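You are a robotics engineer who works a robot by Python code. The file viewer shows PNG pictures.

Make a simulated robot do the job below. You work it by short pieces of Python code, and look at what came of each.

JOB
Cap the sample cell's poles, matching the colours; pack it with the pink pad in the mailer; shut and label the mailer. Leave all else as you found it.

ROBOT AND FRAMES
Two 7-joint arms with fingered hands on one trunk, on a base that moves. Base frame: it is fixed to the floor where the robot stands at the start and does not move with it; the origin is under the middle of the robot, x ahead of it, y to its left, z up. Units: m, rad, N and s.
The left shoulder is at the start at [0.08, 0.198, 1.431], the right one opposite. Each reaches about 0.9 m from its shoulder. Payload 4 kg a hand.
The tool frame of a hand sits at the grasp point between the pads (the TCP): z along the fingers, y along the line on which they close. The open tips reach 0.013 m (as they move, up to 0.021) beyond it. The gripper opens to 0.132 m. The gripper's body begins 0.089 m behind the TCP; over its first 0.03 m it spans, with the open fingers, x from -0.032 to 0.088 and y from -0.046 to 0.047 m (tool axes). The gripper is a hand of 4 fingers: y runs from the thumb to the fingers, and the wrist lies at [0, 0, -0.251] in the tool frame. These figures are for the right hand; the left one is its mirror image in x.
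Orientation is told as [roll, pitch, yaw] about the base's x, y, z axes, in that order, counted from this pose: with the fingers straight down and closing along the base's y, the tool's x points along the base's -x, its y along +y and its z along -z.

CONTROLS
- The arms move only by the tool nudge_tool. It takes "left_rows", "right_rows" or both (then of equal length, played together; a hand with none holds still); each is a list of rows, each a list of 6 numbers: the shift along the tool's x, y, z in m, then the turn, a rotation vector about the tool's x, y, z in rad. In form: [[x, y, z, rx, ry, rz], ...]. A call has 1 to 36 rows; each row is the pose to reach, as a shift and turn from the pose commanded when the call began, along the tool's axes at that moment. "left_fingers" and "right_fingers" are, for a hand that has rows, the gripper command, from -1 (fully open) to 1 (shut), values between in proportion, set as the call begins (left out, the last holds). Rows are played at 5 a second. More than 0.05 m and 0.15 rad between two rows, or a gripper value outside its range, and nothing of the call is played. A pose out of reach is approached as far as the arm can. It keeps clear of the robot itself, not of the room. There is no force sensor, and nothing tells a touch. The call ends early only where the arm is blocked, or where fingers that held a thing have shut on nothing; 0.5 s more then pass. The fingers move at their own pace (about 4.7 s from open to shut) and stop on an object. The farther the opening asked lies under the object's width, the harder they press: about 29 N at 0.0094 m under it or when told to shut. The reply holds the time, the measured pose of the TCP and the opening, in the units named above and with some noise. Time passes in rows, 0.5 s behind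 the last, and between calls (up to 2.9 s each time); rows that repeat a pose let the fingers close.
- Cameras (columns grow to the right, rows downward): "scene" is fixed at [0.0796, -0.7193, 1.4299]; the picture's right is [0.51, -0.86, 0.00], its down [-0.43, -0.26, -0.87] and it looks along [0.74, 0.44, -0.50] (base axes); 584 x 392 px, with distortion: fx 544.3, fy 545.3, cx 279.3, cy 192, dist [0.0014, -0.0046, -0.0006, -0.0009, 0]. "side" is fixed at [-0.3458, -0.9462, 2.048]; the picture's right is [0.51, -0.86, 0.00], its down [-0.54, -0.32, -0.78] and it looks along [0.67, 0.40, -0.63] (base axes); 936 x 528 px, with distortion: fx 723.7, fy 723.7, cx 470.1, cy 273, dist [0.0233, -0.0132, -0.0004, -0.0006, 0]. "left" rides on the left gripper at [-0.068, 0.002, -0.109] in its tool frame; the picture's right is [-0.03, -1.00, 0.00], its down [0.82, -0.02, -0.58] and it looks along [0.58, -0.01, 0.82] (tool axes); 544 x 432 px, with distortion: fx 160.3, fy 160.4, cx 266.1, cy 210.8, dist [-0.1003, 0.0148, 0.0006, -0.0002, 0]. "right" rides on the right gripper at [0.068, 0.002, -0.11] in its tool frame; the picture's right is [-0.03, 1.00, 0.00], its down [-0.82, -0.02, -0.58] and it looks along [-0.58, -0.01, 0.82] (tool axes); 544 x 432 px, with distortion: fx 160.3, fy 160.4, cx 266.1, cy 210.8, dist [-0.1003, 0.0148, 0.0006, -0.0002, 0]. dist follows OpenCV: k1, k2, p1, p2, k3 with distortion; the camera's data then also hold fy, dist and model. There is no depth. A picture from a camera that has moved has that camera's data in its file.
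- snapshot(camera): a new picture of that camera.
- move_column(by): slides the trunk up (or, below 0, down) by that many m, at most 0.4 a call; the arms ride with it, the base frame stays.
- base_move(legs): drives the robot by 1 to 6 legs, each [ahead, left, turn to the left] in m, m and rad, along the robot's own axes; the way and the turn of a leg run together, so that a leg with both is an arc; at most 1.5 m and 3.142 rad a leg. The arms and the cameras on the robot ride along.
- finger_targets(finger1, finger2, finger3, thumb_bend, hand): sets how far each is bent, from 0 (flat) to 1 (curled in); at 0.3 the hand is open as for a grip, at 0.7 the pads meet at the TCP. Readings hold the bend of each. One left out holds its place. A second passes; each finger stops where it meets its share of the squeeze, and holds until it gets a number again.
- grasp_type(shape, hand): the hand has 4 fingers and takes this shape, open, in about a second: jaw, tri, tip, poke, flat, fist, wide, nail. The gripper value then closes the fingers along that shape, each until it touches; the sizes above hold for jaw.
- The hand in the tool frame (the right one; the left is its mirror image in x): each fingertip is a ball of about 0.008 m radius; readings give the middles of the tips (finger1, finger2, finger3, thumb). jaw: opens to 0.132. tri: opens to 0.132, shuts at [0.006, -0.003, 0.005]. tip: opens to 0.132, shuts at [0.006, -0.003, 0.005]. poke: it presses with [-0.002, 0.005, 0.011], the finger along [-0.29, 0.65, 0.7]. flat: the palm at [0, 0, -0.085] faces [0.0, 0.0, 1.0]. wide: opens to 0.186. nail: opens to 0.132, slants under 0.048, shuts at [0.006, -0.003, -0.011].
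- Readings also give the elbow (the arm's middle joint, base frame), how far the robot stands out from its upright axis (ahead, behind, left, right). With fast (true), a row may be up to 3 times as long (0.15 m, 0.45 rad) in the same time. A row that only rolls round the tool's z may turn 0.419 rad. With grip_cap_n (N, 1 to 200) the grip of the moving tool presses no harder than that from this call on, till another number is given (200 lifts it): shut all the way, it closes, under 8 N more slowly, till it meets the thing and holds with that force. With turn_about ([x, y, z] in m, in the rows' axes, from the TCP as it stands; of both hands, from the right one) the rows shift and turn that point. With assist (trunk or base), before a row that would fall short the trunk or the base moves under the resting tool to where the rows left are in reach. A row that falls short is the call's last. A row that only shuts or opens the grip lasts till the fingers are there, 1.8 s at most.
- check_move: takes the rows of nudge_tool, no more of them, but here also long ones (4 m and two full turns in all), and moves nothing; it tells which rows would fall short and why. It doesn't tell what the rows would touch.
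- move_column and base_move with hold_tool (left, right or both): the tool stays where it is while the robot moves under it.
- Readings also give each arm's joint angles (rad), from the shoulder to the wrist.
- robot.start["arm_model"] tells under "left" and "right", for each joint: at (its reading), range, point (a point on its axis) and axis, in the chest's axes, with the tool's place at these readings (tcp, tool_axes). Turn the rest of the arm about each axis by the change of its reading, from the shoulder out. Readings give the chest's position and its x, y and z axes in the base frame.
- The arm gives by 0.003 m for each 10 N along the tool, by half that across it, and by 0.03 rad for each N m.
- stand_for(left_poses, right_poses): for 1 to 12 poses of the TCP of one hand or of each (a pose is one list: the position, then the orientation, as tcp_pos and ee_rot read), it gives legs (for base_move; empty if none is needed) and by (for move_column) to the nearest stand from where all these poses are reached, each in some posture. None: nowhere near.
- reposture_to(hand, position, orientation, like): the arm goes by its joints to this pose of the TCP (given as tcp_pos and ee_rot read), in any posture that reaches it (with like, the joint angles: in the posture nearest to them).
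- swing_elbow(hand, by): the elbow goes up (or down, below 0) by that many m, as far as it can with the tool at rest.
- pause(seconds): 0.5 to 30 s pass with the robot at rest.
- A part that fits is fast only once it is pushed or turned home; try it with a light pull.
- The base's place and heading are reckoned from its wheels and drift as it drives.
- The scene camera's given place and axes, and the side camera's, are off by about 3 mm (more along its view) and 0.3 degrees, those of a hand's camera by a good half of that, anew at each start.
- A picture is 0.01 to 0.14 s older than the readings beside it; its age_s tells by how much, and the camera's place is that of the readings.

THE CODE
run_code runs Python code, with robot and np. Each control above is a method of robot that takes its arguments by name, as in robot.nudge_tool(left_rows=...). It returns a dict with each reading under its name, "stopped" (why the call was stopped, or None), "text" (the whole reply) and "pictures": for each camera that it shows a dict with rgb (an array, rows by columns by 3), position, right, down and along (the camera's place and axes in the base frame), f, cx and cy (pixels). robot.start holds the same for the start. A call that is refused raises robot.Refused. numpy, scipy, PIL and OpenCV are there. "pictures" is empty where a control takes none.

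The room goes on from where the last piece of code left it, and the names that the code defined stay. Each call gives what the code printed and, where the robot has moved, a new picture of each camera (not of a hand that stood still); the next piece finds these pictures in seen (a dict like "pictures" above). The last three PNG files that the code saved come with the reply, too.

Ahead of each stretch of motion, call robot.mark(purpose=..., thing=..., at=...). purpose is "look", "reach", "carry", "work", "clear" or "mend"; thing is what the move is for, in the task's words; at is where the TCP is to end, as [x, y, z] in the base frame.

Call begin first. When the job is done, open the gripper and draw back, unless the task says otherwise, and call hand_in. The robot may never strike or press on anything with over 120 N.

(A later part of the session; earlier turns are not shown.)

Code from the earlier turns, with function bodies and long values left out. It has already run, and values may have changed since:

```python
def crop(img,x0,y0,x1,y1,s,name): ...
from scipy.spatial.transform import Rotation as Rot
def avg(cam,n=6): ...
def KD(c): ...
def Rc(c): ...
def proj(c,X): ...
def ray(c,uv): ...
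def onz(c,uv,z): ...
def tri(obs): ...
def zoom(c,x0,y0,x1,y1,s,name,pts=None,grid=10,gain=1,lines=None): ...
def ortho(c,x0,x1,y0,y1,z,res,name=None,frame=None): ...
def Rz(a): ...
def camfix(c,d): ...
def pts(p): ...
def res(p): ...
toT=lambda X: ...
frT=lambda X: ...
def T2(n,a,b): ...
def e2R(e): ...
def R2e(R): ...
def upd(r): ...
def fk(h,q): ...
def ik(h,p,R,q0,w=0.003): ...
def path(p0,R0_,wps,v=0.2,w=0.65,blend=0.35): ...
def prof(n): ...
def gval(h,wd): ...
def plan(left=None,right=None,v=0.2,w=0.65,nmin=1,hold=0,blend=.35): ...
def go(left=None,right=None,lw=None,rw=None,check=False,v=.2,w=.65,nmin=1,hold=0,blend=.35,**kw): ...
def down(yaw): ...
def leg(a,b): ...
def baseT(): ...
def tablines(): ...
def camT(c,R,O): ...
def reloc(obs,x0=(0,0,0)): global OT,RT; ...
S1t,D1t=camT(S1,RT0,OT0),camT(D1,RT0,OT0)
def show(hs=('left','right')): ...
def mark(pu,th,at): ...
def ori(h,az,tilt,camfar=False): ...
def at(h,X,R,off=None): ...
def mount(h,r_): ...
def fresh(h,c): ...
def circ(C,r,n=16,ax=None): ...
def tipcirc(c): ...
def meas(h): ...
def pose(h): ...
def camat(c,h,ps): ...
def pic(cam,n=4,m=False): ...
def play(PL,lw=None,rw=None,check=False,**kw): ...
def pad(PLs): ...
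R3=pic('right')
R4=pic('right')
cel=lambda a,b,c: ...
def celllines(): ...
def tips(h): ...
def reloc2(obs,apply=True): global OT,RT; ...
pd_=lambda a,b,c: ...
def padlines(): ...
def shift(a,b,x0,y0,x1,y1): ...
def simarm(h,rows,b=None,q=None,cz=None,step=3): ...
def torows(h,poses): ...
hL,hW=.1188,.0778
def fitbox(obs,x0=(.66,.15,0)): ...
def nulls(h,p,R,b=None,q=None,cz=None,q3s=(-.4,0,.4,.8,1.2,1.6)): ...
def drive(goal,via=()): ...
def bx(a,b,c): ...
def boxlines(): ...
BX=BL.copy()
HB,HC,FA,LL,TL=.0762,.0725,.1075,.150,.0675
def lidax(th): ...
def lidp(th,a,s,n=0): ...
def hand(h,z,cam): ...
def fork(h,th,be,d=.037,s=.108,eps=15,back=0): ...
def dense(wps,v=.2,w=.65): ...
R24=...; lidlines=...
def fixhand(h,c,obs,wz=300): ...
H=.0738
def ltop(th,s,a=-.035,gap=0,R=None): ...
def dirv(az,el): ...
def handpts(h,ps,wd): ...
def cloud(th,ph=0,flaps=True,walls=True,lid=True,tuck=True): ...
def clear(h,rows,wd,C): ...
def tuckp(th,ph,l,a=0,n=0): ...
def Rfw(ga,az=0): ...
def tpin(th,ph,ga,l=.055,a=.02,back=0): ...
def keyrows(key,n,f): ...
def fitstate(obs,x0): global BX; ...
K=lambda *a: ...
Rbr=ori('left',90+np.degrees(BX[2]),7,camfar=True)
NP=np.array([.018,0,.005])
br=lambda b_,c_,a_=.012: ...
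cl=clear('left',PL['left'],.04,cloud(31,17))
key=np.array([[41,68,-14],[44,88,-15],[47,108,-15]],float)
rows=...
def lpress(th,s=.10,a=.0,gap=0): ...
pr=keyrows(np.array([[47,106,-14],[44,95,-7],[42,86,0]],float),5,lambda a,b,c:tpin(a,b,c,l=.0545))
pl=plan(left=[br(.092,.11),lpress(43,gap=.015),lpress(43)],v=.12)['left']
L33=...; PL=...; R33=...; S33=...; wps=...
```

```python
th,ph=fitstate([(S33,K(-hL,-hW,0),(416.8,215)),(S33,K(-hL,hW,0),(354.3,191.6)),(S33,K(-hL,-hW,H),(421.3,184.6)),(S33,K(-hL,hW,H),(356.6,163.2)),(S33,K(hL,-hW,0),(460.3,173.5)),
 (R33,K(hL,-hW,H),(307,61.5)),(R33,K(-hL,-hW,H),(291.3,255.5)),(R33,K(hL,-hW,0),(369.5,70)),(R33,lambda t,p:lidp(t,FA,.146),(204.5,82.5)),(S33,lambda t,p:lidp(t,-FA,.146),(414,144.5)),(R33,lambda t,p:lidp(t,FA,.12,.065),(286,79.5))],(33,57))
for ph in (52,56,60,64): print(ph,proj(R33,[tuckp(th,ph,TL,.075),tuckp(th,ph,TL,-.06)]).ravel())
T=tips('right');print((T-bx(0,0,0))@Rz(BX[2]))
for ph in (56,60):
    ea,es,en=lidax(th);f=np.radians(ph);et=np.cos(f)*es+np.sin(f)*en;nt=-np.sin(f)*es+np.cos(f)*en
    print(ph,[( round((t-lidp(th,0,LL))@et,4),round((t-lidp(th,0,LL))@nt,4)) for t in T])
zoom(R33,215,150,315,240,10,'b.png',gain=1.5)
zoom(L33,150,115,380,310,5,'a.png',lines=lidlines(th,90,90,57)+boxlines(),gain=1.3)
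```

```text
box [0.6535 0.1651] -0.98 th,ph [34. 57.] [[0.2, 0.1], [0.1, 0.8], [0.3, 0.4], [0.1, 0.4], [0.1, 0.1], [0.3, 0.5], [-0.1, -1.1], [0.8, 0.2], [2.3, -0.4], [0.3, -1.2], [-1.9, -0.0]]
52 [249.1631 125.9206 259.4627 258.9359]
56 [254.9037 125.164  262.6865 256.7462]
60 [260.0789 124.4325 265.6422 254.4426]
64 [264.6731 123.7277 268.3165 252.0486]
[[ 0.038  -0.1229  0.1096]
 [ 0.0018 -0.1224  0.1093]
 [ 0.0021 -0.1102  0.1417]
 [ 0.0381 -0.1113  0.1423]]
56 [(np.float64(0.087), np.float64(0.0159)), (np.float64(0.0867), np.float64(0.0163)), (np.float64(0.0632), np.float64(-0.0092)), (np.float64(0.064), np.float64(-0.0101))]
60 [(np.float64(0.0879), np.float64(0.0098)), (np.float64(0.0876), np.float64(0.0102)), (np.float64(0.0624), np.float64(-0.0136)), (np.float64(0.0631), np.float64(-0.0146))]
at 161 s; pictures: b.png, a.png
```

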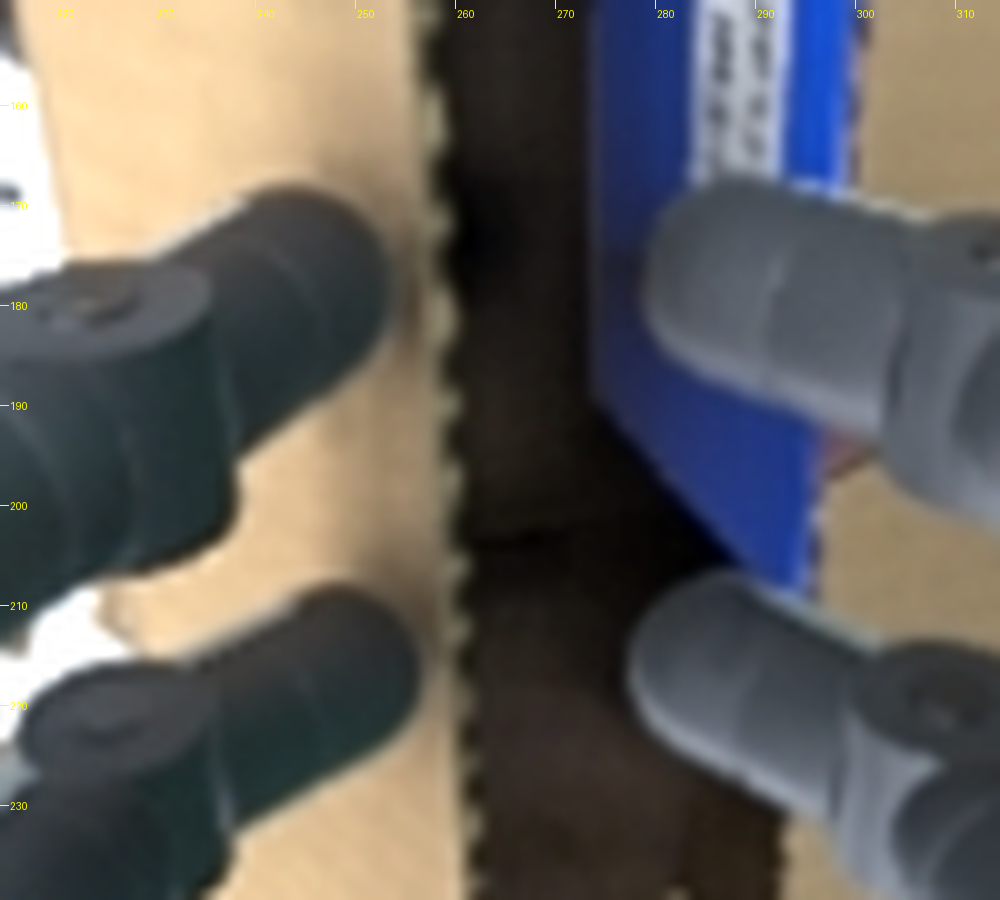

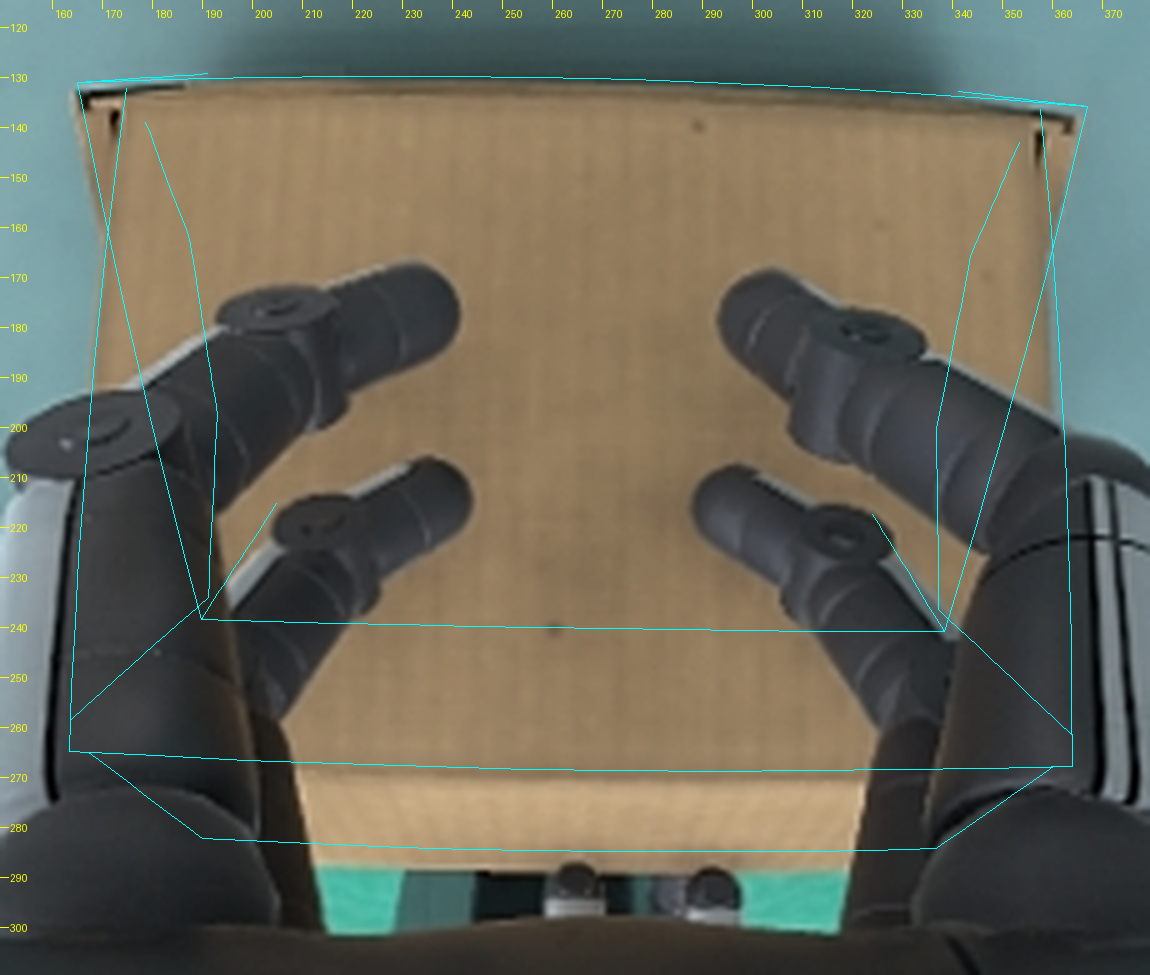

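```python
azB=np.degrees(BX[2])
UP=np.array([0,-.017,.005])
def tpush(th,ph,ga,l,a=.02):
    R=Rfw(ga);return tuckp(th,ph,l,a,-.009)-R@UP,R
key=np.array([[34,56,20,.0635],[37.5,80,23,.060],[39,100,26,.057],[37,112,28,.0555]])
rows=keyrows(key,9,tpush)
print(rows[0][0]-pose('right')[0],clear('right',rows,.018,cloud(43,lid=False,tuck=False,flaps=False)))
if play({'right':rows},check=True):
    mark('work','mailer',rows[-1][0])
    r=play({'right':rows})
    L34=pic('left');S34=pic('scene');R34=pic('right')
    zoom(S34,340,60,520,225,6,'a.png',lines=lidlines(37,90,90,112)+boxlines(),gain=1.5,pts=tips('right'))
    zoom(R34,150,10,450,320,3.5,'b.png',lines=lidlines(37,90,90,112)+boxlines(),gain=1.3,grid=20)
```

```text
[-0.0001  0.003  -0.0025] [45, 39, 31, 23, 16, 11, 6, 2, 0]
9 every row is in reach
t 162.9 rows 9 stopped None {}
  err mm [ 7.  -2.8  2.7] [ 7.2 -1.6  1.4] deg [ 0.1 -0.4  0.1] tips [[0.0183, 0.0181, 0.0043], [-0.0179, 0.0184, 0.0052], [-0.0186, -0.0192, 0.0057], [0.0177, -0.0182, 0.0055]]
right [0.6721 0.0858 0.0993] z [ 0.015  0.883 -0.469] y [-0.008 -0.469 -0.883] pinch [0.6902 0.0899 0.097 ] w 0.0194 q [-0.958, -0.361, 0.005, 1.756, 1.751, 1.105, 1.121]
at 163 s; pictures: scene, right, side, a.png, b.png
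```

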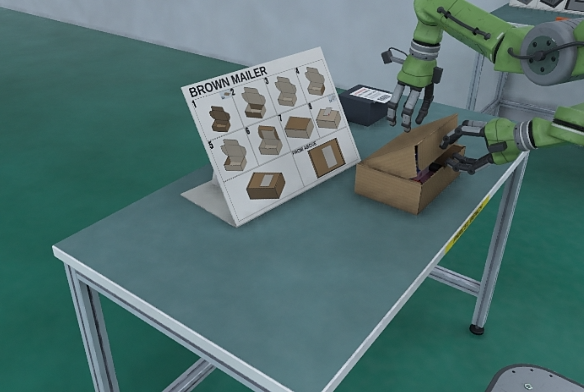

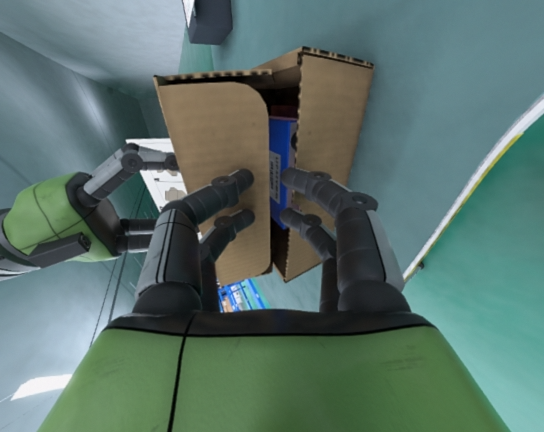

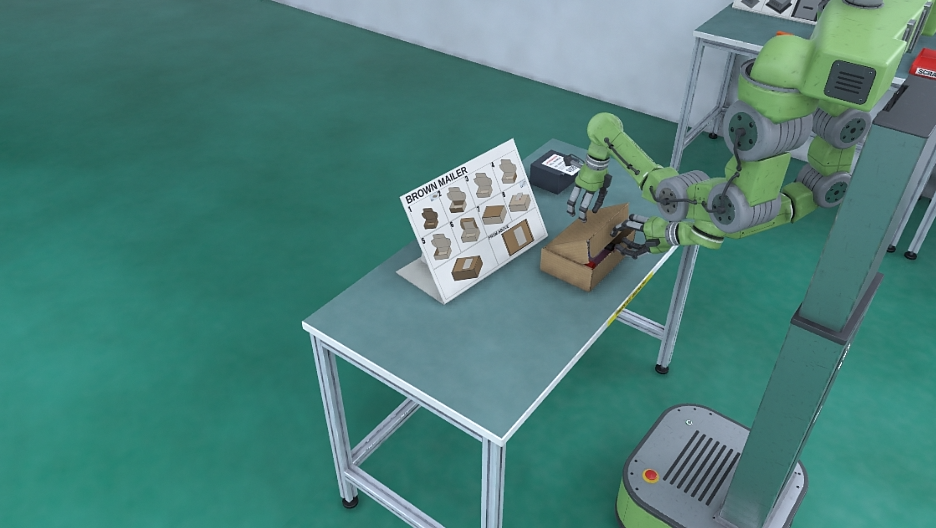

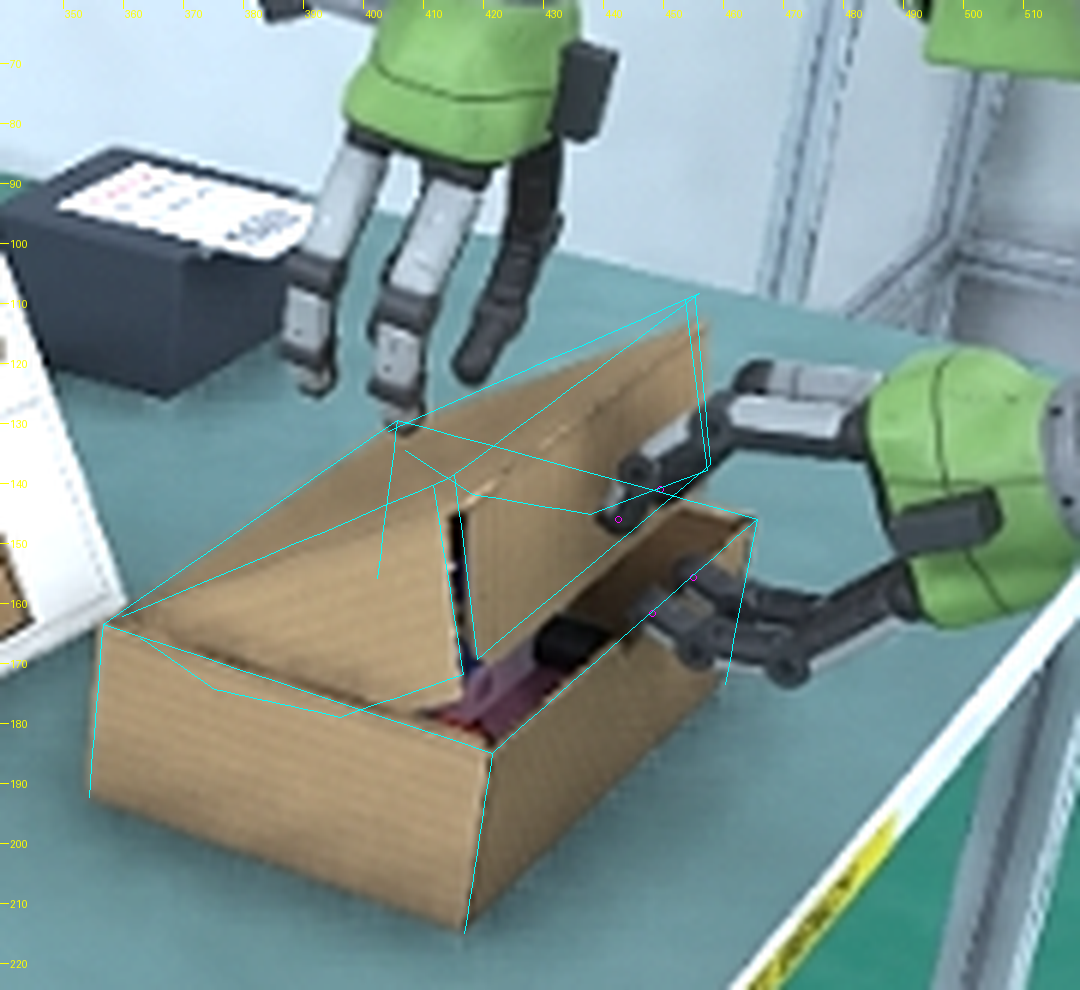

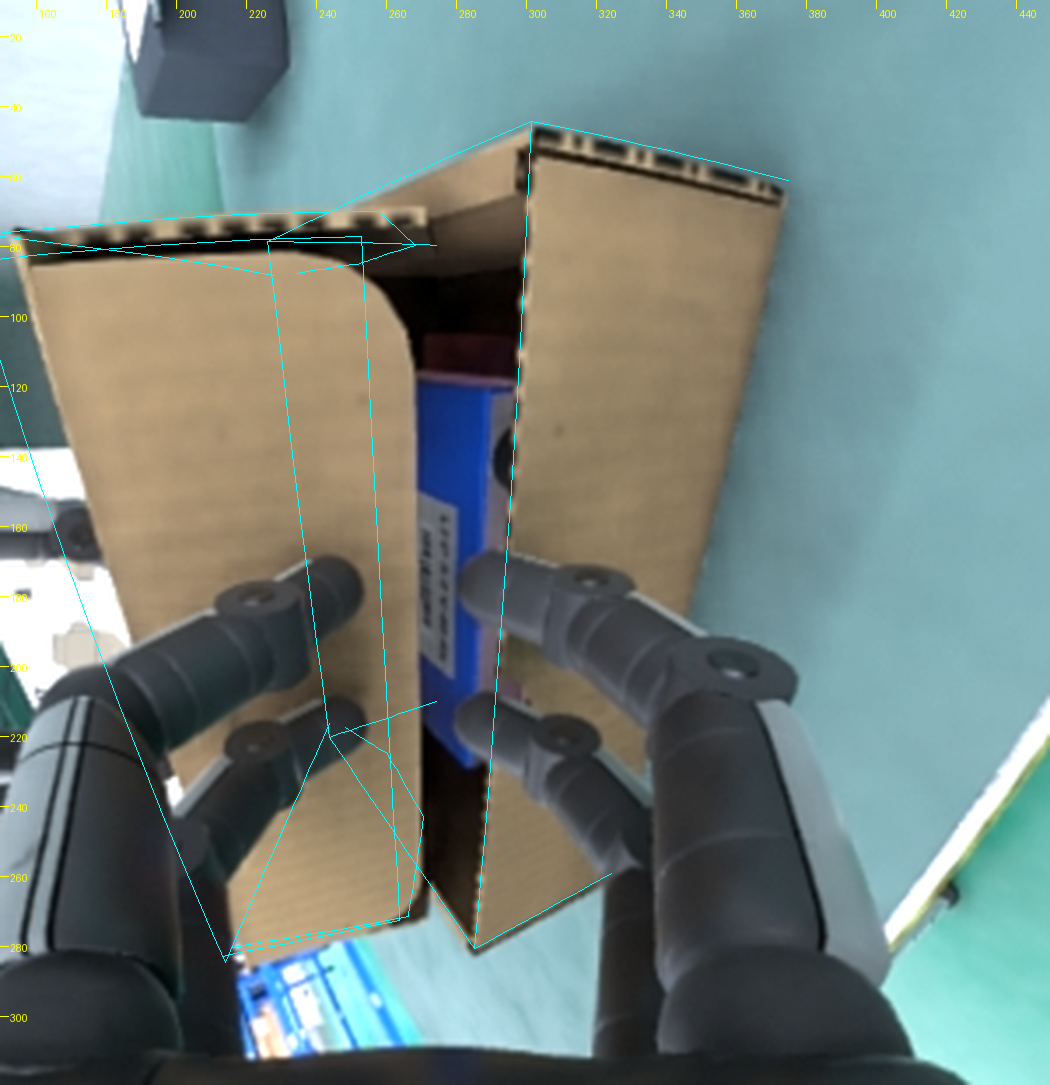

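```python
p0,R0_=pose('right')
ths=[40,36,33,31,28.5,26,24,22,21]
PL={'left':[lpress(t_,s=.11 if k else .105) for k,t_ in enumerate(ths)],
    'right':[(p0+[0,-np.interp(-t_,[-33,-26,-21],[0,.003,.008]),-np.interp(-t_,[-33,-26,-21],[0,.003,.008])],R0_) for t_ in ths]}
if play(PL,check=True):
    mark('work','mailer',PL['left'][-1][0])
    r=play(PL)
    L35=pic('left');S35=pic('scene');R35=pic('right')
    zoom(S35,340,60,520,225,6,'a.png',lines=lidlines(21,90,90,105)+boxlines(),gain=1.5)
    zoom(R35,150,10,450,320,3.5,'b.png',gain=1.3,grid=20)
```

```text
9 every row is in reach
t 165.2 rows 9 stopped None {}
  err mm [5.8 1.  5.9] [5.  0.3 5. ] deg [ 0.4 -0.2  0.4] tips [[-0.0178, 0.0276, 0.005], [0.0173, 0.028, 0.0049], [0.018, -0.0284, 0.005], [-0.0189, -0.0277, 0.0052]]
  err mm [ 5.8 -3.1  3.3] [ 6.4 -2.9  2.8] deg [ 0.  -0.3 -0. ] tips [[0.0183, 0.0181, 0.0043], [-0.0179, 0.0184, 0.0052], [-0.0186, -0.0186, 0.0056], [0.0199, -0.0169, 0.0043]]
left [0.6534 0.1593 0.1284] z [ 0.003  0.122 -0.993] y [-1.     0.021 -0.   ] pinch [0.6538 0.1778 0.1257] w 0.0403 q [-0.473, -0.106, 0.911, 0.906, 2.449, 1.946, -1.723]
right [0.6721 0.0778 0.0913] z [ 0.015  0.883 -0.469] y [-0.008 -0.469 -0.883] pinch [0.6902 0.0819 0.089 ] w 0.02 q [-0.991, -0.365, -0.003, 1.745, 1.728, 1.129, 1.154]
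at 165 s; pictures: scene, right, left, side, a.png, b.png
```

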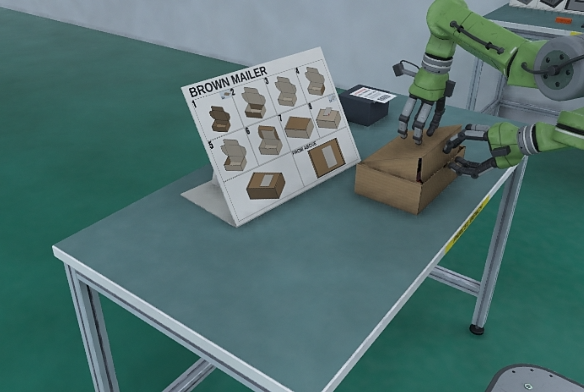

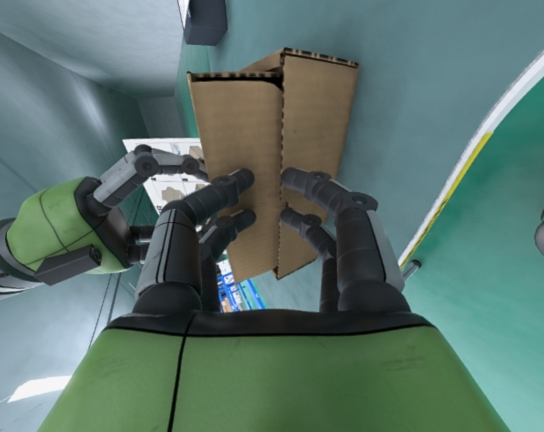

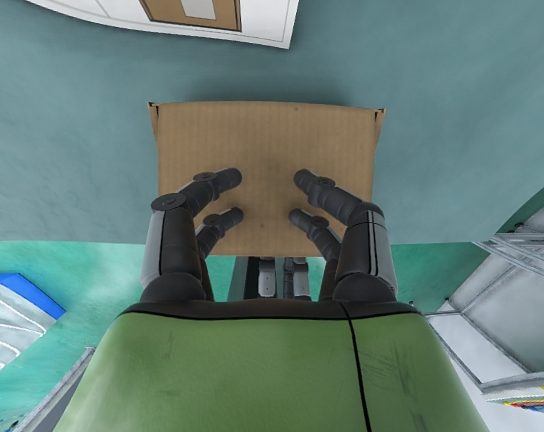

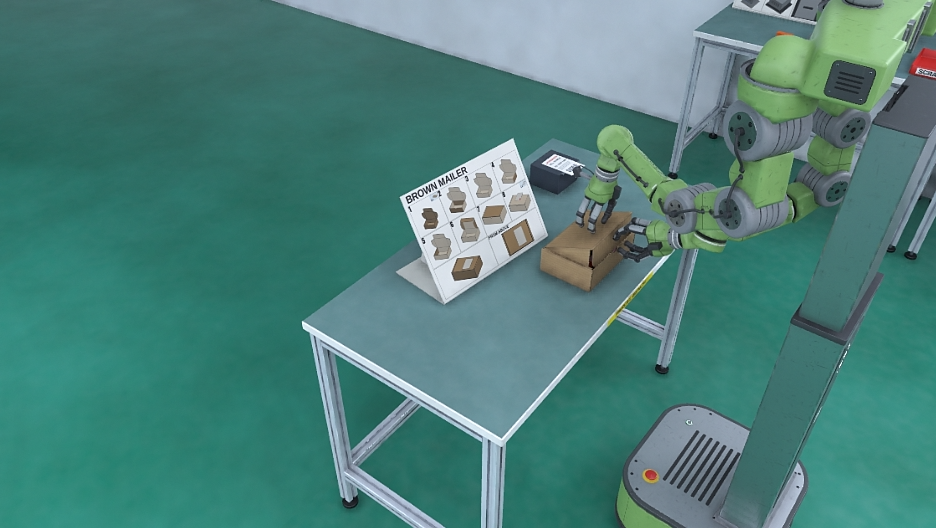

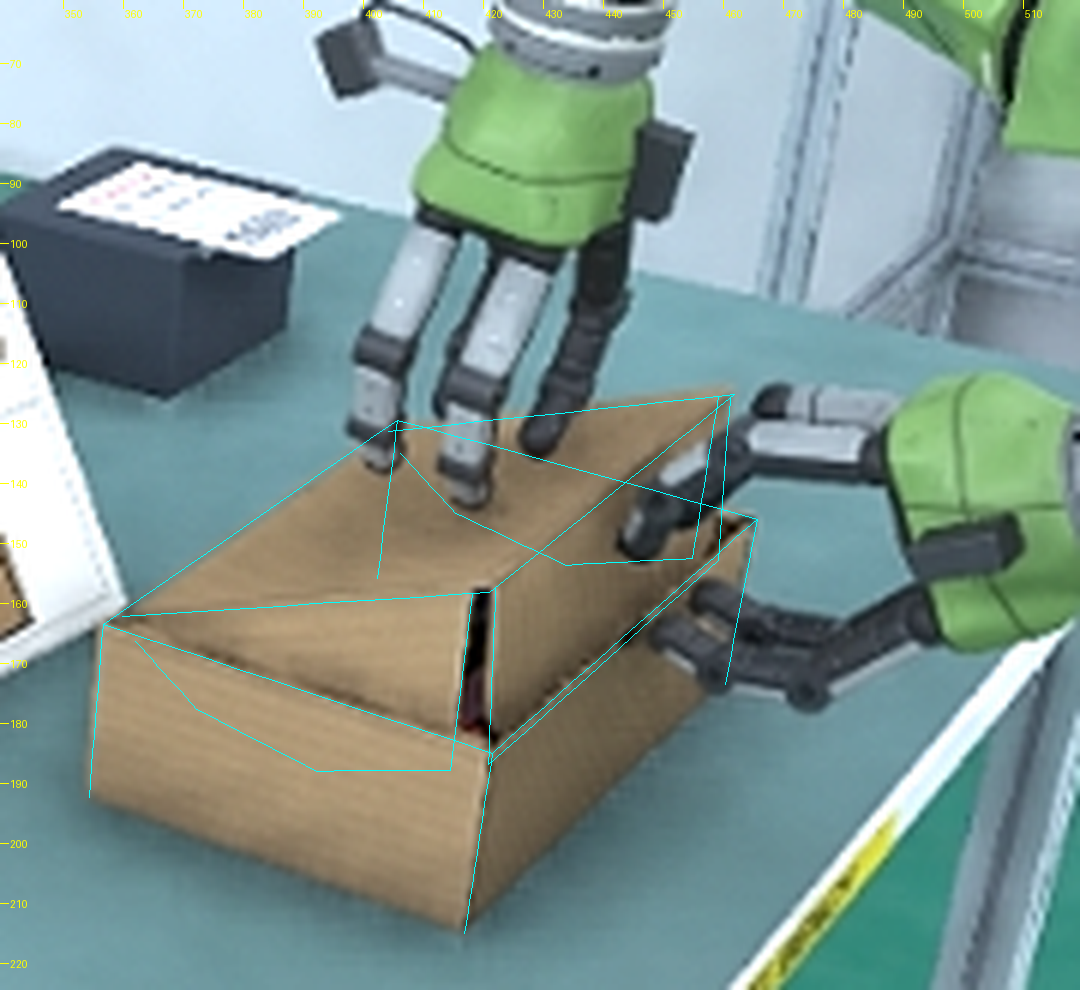

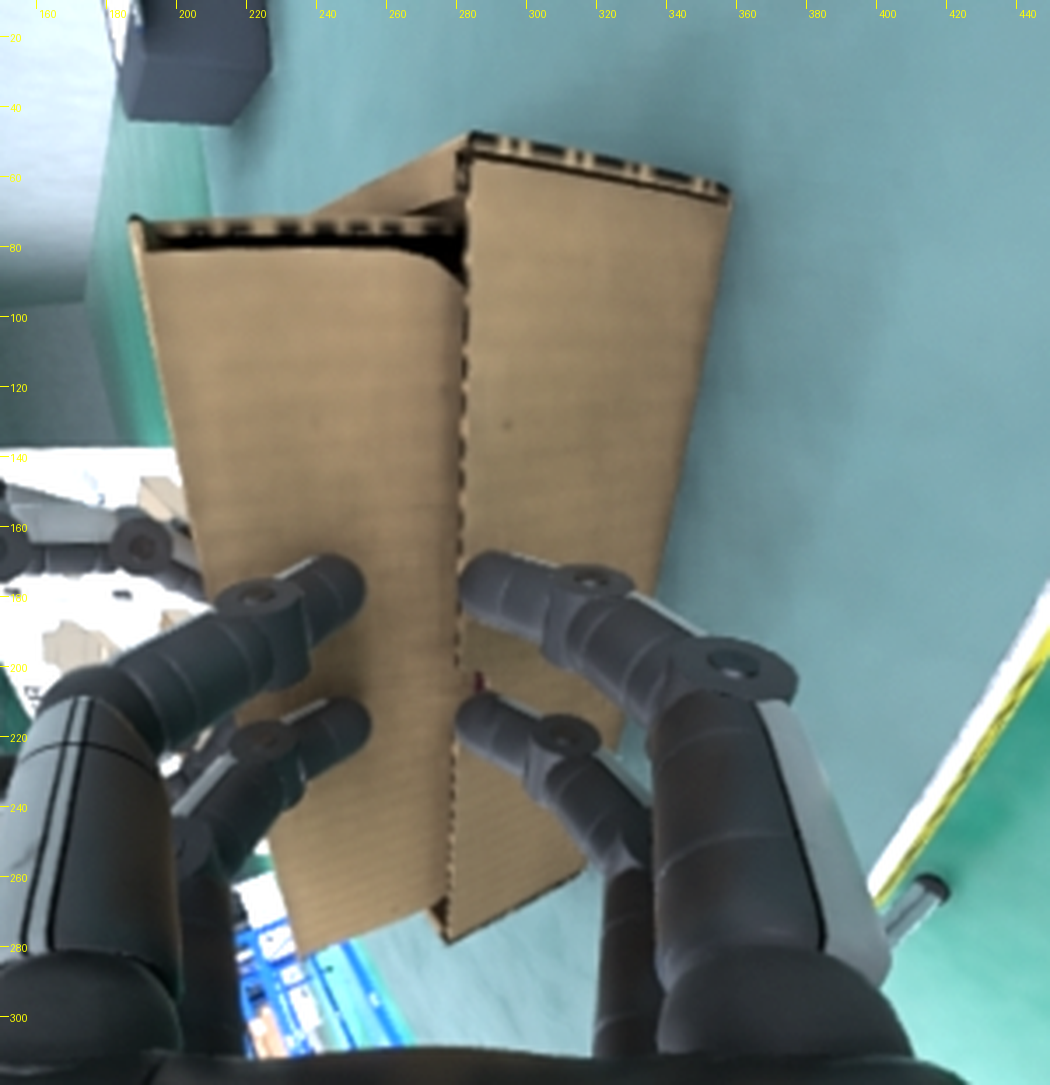

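```python
p0,R0_=pose('right')
ths=[19.5,17,14,11,8,5.5,3,1,-.5,-1.5,-2.2]
PL={'left':[lpress(t_,s=.111) for t_ in ths],'right':[(p0+[0,-min(.03,.003*(k+1)**1.3),0],R0_) for k in range(len(ths))]}
if play(PL,check=True):
    mark('work','mailer',PL['left'][-1][0])
    r=play(PL)
    L36=pic('left');S36=pic('scene');R36=pic('right')
    zoom(S36,340,60,520,225,6,'a.png',gain=1.5)
    zoom(R36,150,10,450,320,3.5,'b.png',gain=1.3,grid=20)
```

```text
11 every row is in reach
t 168.4 rows 11 stopped None {}
  err mm [ 4.5 -0.1  4.3] [ 5.7 -0.7  4. ] deg [-0.  -0.  -0.2] tips [[-0.0178, 0.0276, 0.005], [0.0173, 0.028, 0.0049], [0.018, -0.0284, 0.005], [-0.0189, -0.0277, 0.0052]]
  err mm [ 8.5 -0.8  1. ] [ 6.5 -1.7 -0.3] deg [ 0.1 -0.2 -0.1] tips [[0.0183, 0.0181, 0.0043], [-0.0179, 0.0184, 0.0052], [-0.0173, -0.0178, 0.0069], [0.0187, -0.0177, 0.0043]]
left [0.6532 0.1473 0.0854] z [ 0.003  0.122 -0.993] y [-1.     0.021 -0.   ] pinch [0.6536 0.1658 0.0826] w 0.0391 q [-0.485, -0.106, 0.819, 0.902, 2.513, 1.822, -1.653]
right [0.6721 0.0478 0.0913] z [ 0.015  0.883 -0.469] y [-0.008 -0.469 -0.883] pinch [0.6902 0.0519 0.089 ] w 0.0199 q [-1.112, -0.403, -0.005, 1.766, 1.669, 1.246, 1.199]
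at 168 s; pictures: scene, right, left, side, a.png, b.png
```

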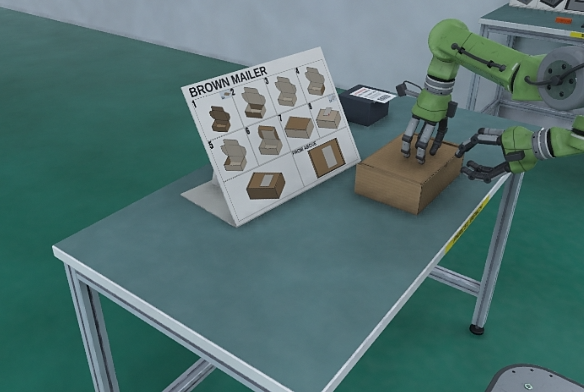

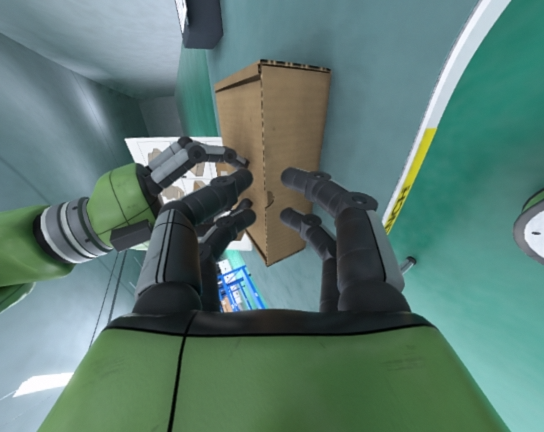

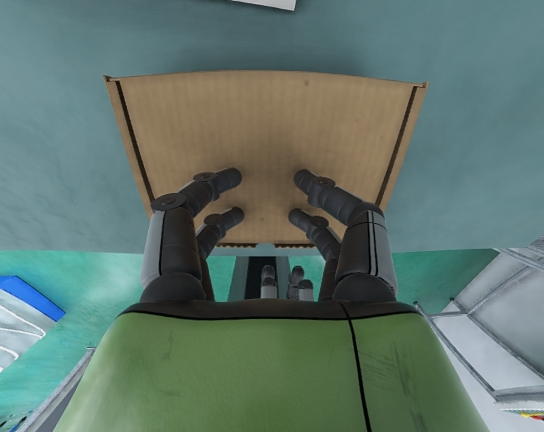

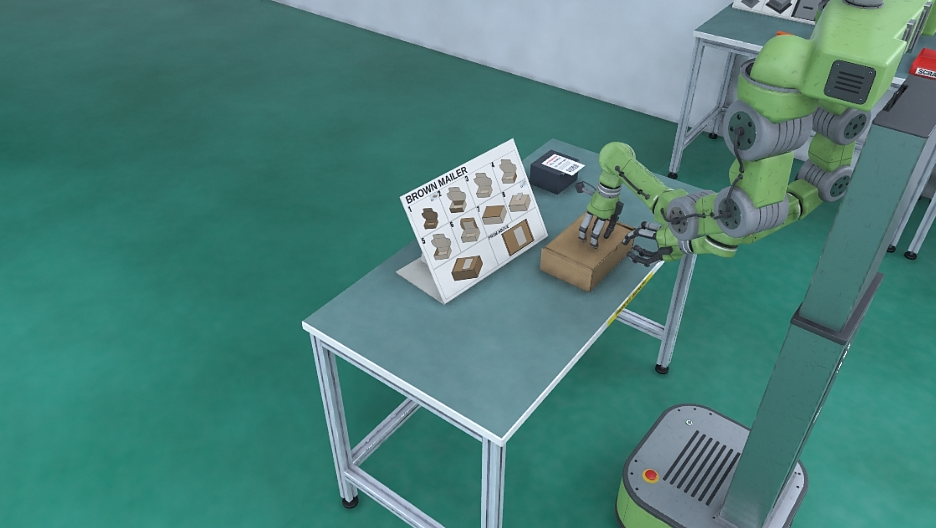

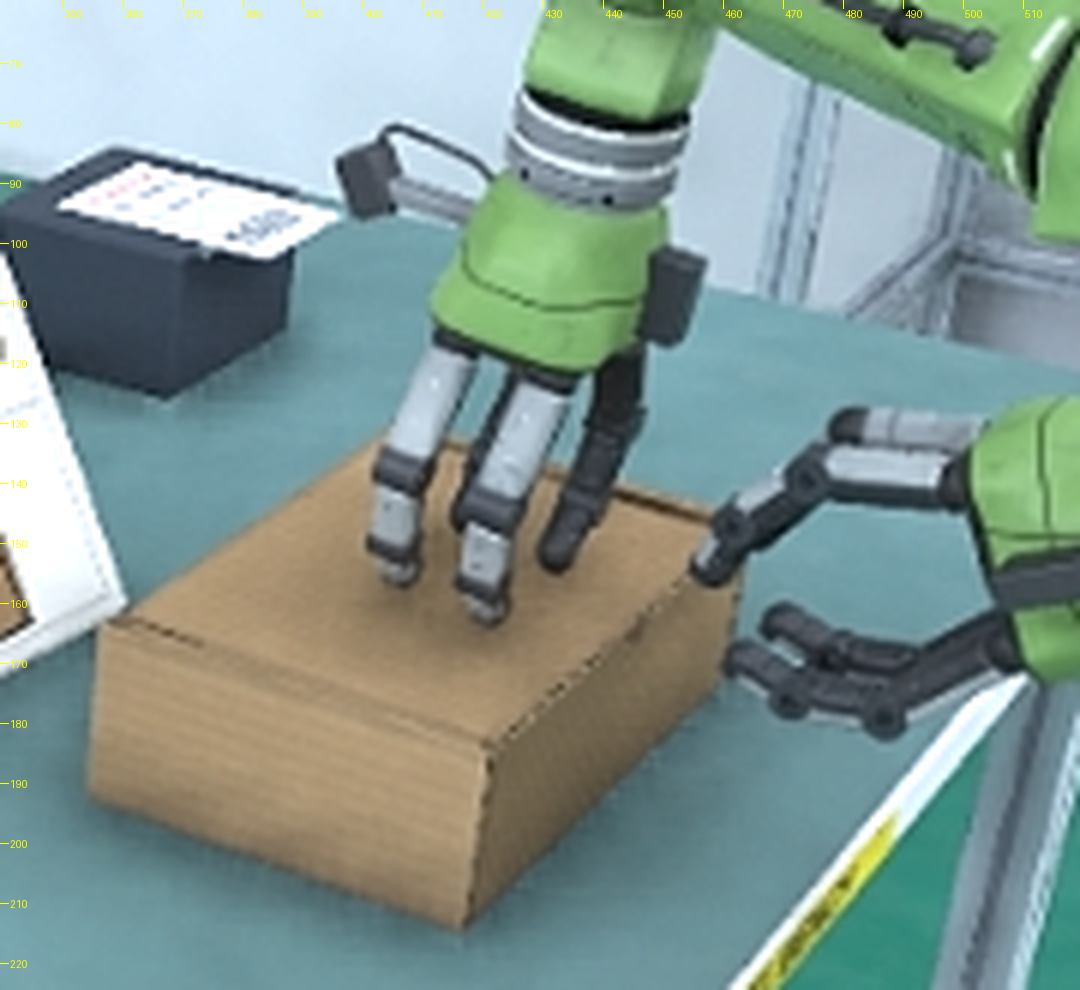

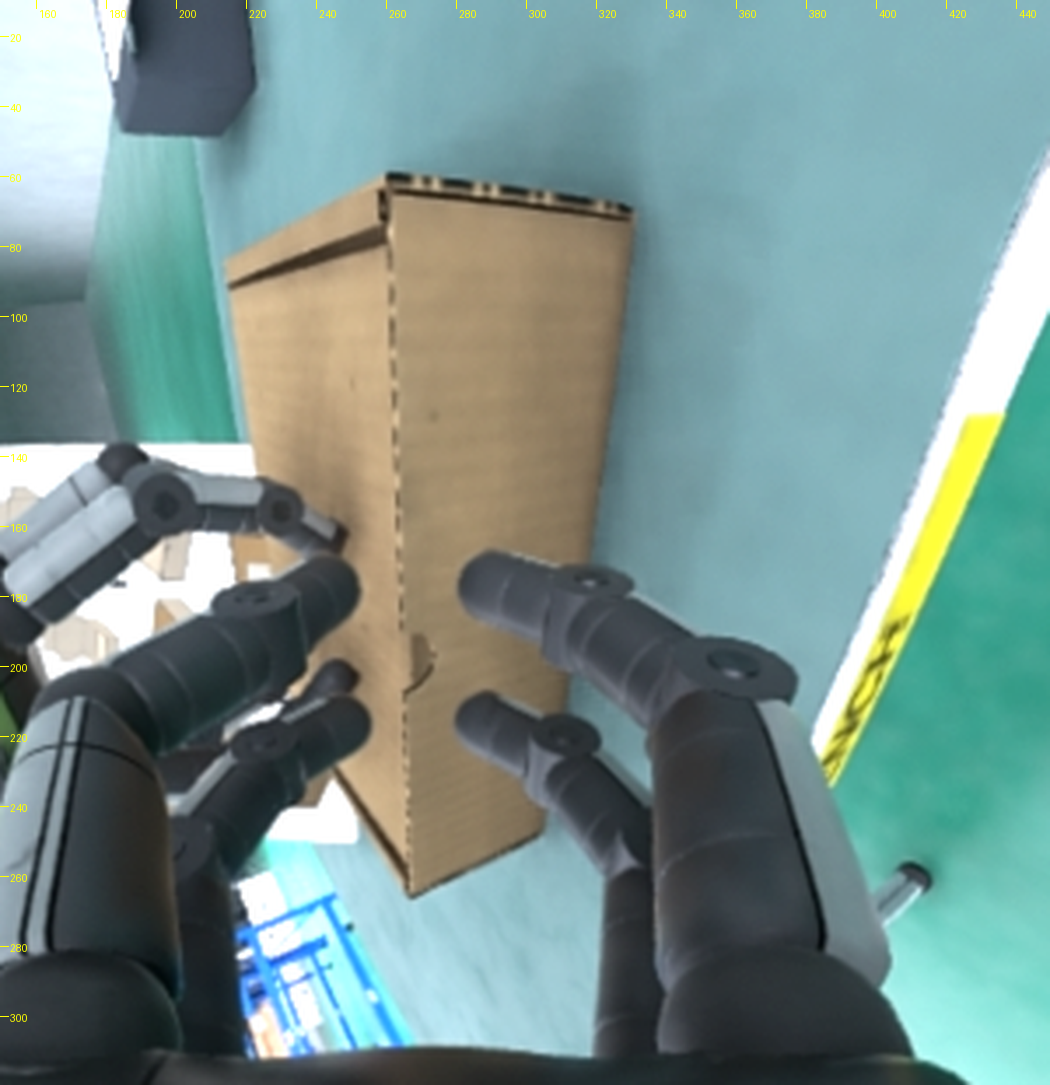

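```python
FL=tri([(R3,(90.5,159.5)),(R4,(45.5,234.5)),(S36,(383.6,102.4)),(R24,(152.3,84.5))]);BLl=tri([(S36,(349,93.7)),(R24,(75.5,96.3)),(D1t,(541,163))]);print(FL,BLl)
print([onz(S36,uv,.074) for uv in [(383.6,102.4),(394.6,95.2),(363.3,86.3),(349,93.7)]],onz(R24,(140,97.5),.072))
def Rlab(ga,az=0): return hand('right',dirv(90+az,-ga),dirv(az,0))
def lpin(X,ga,az=0,back=0): R=Rlab(ga,az);return np.array(X,float)-R[:,2]*(.005+back),R
LP=np.array([.950,.386,.074])
for ga in (15,22,28):
    wps=[lpin([.80,.06,.12],26),lpin([.93,.20,.11],ga+2),lpin(LP+[0,-.05,.005],ga),lpin(LP,ga)]
    PL=plan(right=wps,v=.15,blend=.5);print(ga);play(PL,check=True)
    simarm('right',PL['right'],step=5)
```

```text
(array([0.9086, 0.3722, 0.0754]), [array([ 3.5, -1.8]), array([ 2.6, -0.3]), array([ 0.7, -0.4]), array([-0.7,  0. ])]) (array([0.9099, 0.4872, 0.075 ]), [array([ 0.1, -0.3]), array([ 0.1, -0.2]), array([-0.2,  0.2])])
[array([0.9081, 0.3738, 0.074 ]), array([0.9792, 0.3756, 0.074 ]), array([0.9914, 0.4861, 0.074 ]), array([0.9097, 0.4875, 0.074 ])] [0.8959 0.3986 0.072 ]
15
19 right hand would fall short: row 9, 10, 11, 12, 13, 14, 15, 16, 17, 18, 19 (row 9: the arm would meet the robot's body; short by 0.028 m and 0.017 rad; another posture of the arm reaches the last pose; with assist the robot looks for a place from which the rows are in reach)
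0 [0.682 0.048 0.094] err 0.000 [-1.09 -0.41 -0.01  1.77  1.68  1.22  1.2 ] elb [ 0.93 -0.32  0.31] wr [ 0.68 -0.17  0.21]
5 [0.812 0.076 0.119] err 0.000 [-0.3  -0.63  0.01  1.92  2.09  0.35  0.97] elb [ 0.89 -0.43  0.34] wr [ 0.81 -0.15  0.22]
10 [0.911 0.182 0.111] err 0.000 [ 0.28 -0.79  1.11  0.75  2.16 -0.39  1.06] elb [ 0.83 -0.3   0.37] wr [ 0.91 -0.06  0.19]
15 [0.948 0.319 0.083] err 0.000 [ 0.27  0.    0.53  0.49  2.43 -0.46  0.82] elb [ 0.88 -0.15  0.34] wr [0.95 0.08 0.15]
18 [0.95  0.381 0.075] err 0.000 [ 0.23  0.65 -0.13  0.32  2.78 -0.6   0.55] elb [ 0.9  -0.06  0.37] wr [0.95 0.14 0.14]
22
19 right hand would fall short: row 9, 10, 11, 12, 13, 14, 15, 16, 17, 18, 19 (row 9: the arm would meet the robot's body; short by 0.028 m and 0.0 rad; another posture of the arm reaches the last pose; with assist the robot looks for a place from which the rows are in reach)
0 [0.682 0.048 0.094] err 0.000 [-1.09 -0.41 -0.01  1.77  1.68  1.22  1.2 ] elb [ 0.93 -0.32  0.31] wr [ 0.68 -0.17  0.21]
5 [0.812 0.076 0.119] err 0.000 [-0.3  -0.64  0.03  1.92  2.18  0.37  0.87] elb [ 0.89 -0.43  0.34] wr [ 0.81 -0.15  0.23]
10 [0.911 0.182 0.112] err 0.000 [ 0.27 -0.9   1.46  0.46  2.04 -0.34  1.13] elb [ 0.84 -0.28  0.41] wr [ 0.91 -0.05  0.21]
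15 [0.948 0.319 0.084] err 0.000 [ 0.26 -0.09  0.83  0.28  2.14 -0.35  1.05] elb [ 0.88 -0.15  0.37] wr [0.95 0.09 0.18]
18 [0.95  0.381 0.076] err 0.000 [ 0.22  0.37  0.3   0.32  2.32 -0.34  0.88] elb [ 0.89 -0.08  0.37] wr [0.95 0.15 0.17]
28
19 right hand would fall short: row 8, 9, 10, 11, 12, 13 (row 8: joint 2, 5 at its end (1 is at the shoulder); short by 0.022 m and 0.017 rad; another posture of the arm reaches the last pose; with assist the robot looks for a place from which the rows are in reach)
0 [0.682 0.048 0.094] err 0.000 [-1.09 -0.41 -0.01  1.77  1.68  1.22  1.2 ] elb [ 0.93 -0.32  0.31] wr [ 0.68 -0.17  0.21]
5 [0.812 0.076 0.119] err 0.000 [-0.3  -0.64  0.05  1.93  2.24  0.39  0.8 ] elb [ 0.89 -0.43  0.34] wr [ 0.81 -0.15  0.23]
10 [0.911 0.182 0.112] err 0.000 [ 0.26 -0.93  1.54  0.45  1.58 -0.29  1.56] elb [ 0.84 -0.27  0.42] wr [ 0.91 -0.04  0.23]
15 [0.948 0.32  0.084] err 0.000 [ 0.25 -0.12  0.96  0.23  1.61 -0.28  1.54] elb [ 0.88 -0.14  0.38] wr [0.95 0.1  0.2 ]
18 [0.95  0.382 0.076] err 0.000 [ 0.22  0.3   0.46  0.29  1.71 -0.25  1.44] elb [ 0.89 -0.08  0.38] wr [0.95 0.16 0.19]
at 168 s; pictures: scene, side
```

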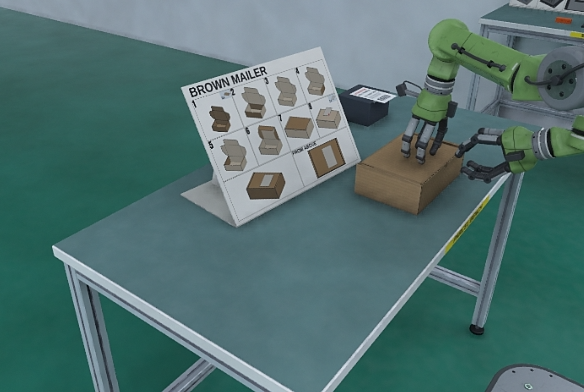

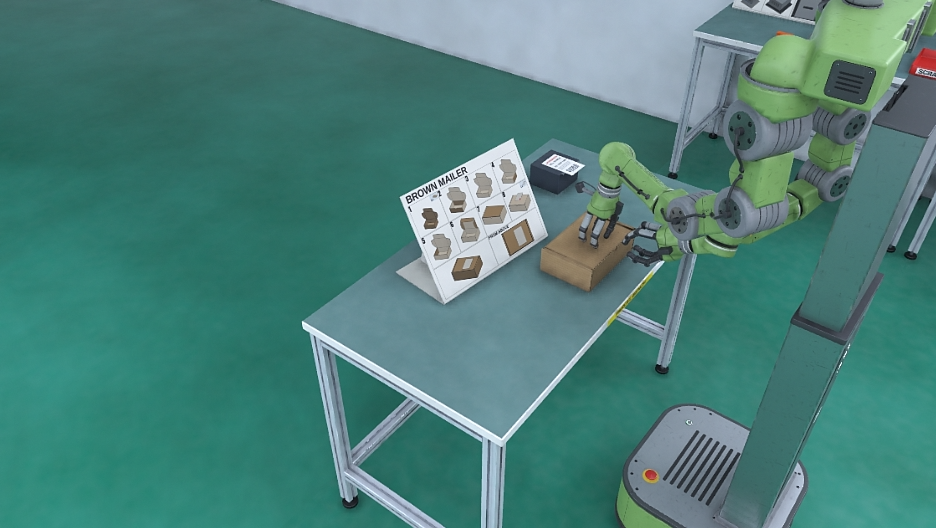

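```python
YA=-15
def Rlab(ga,az=0):
    return Rz(np.radians(az))@Rot.from_euler('x',-ga,degrees=True).as_matrix()@hand('right',dirv(90+YA,0),dirv(YA,0))
LP=np.array([.9475,.385,.0745])
wpr=[lpin([.80,.055,.115],24,-8),lpin([.925,.21,.11],20,-8),lpin(LP+[0,-.045,.003],18)]
pr=plan(right=wpr,v=.16,blend=.5)['right']
Rv=ori('left',90+azB,0,camfar=True)
hovL=(bx(.0187,.06,.175),Rv)
pl=plan(left=[lpress(0,s=.111,gap=.03),hovL],v=.07)['left']
PL=pad({'left':(pl,0),'right':(pr,0)})
ok=play(PL,check=True);simarm('right',pr,step=4)
print(clear('right',pr,.03,cloud(0,90,tuck=False,flaps=False)))
back=[lpin(LP,18),lpin(LP+[0,.005,.05],28),lpin([.90,.27,.16],28,-8),lpin(bx(.0187,-.035,.15),30,azB),lpin(bx(.0187,-.045,.097),30,azB)]
play({'left':[pl[-1]]*(3+len(back)),'right':wpr+back},check=True)
if ok:
    mark('reach','label',wpr[-1][0])
    r=play(PL,rw=.03,lw=.03)
    L37=pic('left');S37=pic('scene');R37=pic('right')
    zoom(S37,330,60,520,225,6,'a.png',gain=1.5)
    def lablines(c=(.9475,.430,.0745),yaw=0):
        P=[np.array(c)+Rz(np.radians(yaw))@[a*.038,b_*.057,0] for a,b_ in((-1,-1),(1,-1),(1,1),(-1,1))];return [(P[i],P[(i+1)%4]) for i in range(4)]
    zoom(R37,190,60,370,240,6,'b.png',lines=lablines())
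```

```text
17 every row is in reach
0 [0.683 0.048 0.093] err 0.000 [-1.11 -0.39 -0.    1.75  1.65  1.28  1.2 ] elb [ 0.93 -0.31  0.31] wr [ 0.67 -0.17  0.21]
4 [0.79  0.062 0.113] err 0.000 [-0.91 -0.45 -0.    1.8   1.53  1.41  1.15] elb [ 0.93 -0.34  0.32] wr [ 0.71 -0.15  0.21]
8 [0.872 0.143 0.114] err 0.000 [-0.36 -0.35 -0.01  1.71  1.65  0.85  1.18] elb [ 0.87 -0.35  0.31] wr [ 0.78 -0.07  0.2 ]
12 [0.929 0.246 0.101] err 0.000 [-0.03 -0.07 -0.05  1.43  1.7   0.42  1.25] elb [ 0.84 -0.26  0.3 ] wr [0.84 0.02 0.18]
16 [0.946 0.335 0.079] err 0.000 [ 0.07  0.32 -0.2   1.02  0.91  0.23  2.09] elb [ 0.85 -0.16  0.31] wr [0.88 0.1  0.15]
[35, 33, 30, 26, 18, 22, 33, 41, 54, 67, 75, 82, 85, 79, 77, 79, 81]
8 every row is in reach
t 173.0 rows 17 stopped None {}
  err mm [ 4.9 -1.   1.8] [ 5.1 -0.7  0.7] deg [ 0.3 -0.3 -0.1] tips [[-0.0181, 0.0228, 0.0053], [0.0181, 0.0224, 0.0048], [0.0184, -0.022, 0.0049], [-0.0197, -0.0226, 0.0054]]
  err mm [ 6.4 -0.4  0.9] [5.3 0.1 1.1] deg [-0.  -0.4  0. ] tips [[0.0184, 0.0229, 0.0063], [-0.0186, 0.0233, 0.0055], [-0.0182, -0.0233, 0.0066], [0.0183, -0.023, 0.005]]
left [0.6732 0.2248 0.175 ] z [ 0. -0. -1.] y [-1.     0.017 -0.   ] pinch [0.6735 0.2428 0.17  ] w 0.0295 q [-0.421, 0.318, 0.778, 0.59, 2.445, 2.065, -1.84]
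right [0.9462 0.3354 0.079 ] z [ 0.259  0.919 -0.298] y [ 0.    -0.309 -0.951] pinch [0.9649 0.3356 0.0789] w 0.029 q [0.089, 0.304, -0.202, 1.065, 0.93, 0.208, 2.072]
at 173 s; pictures: scene, right, left, side, a.png, b.png
```

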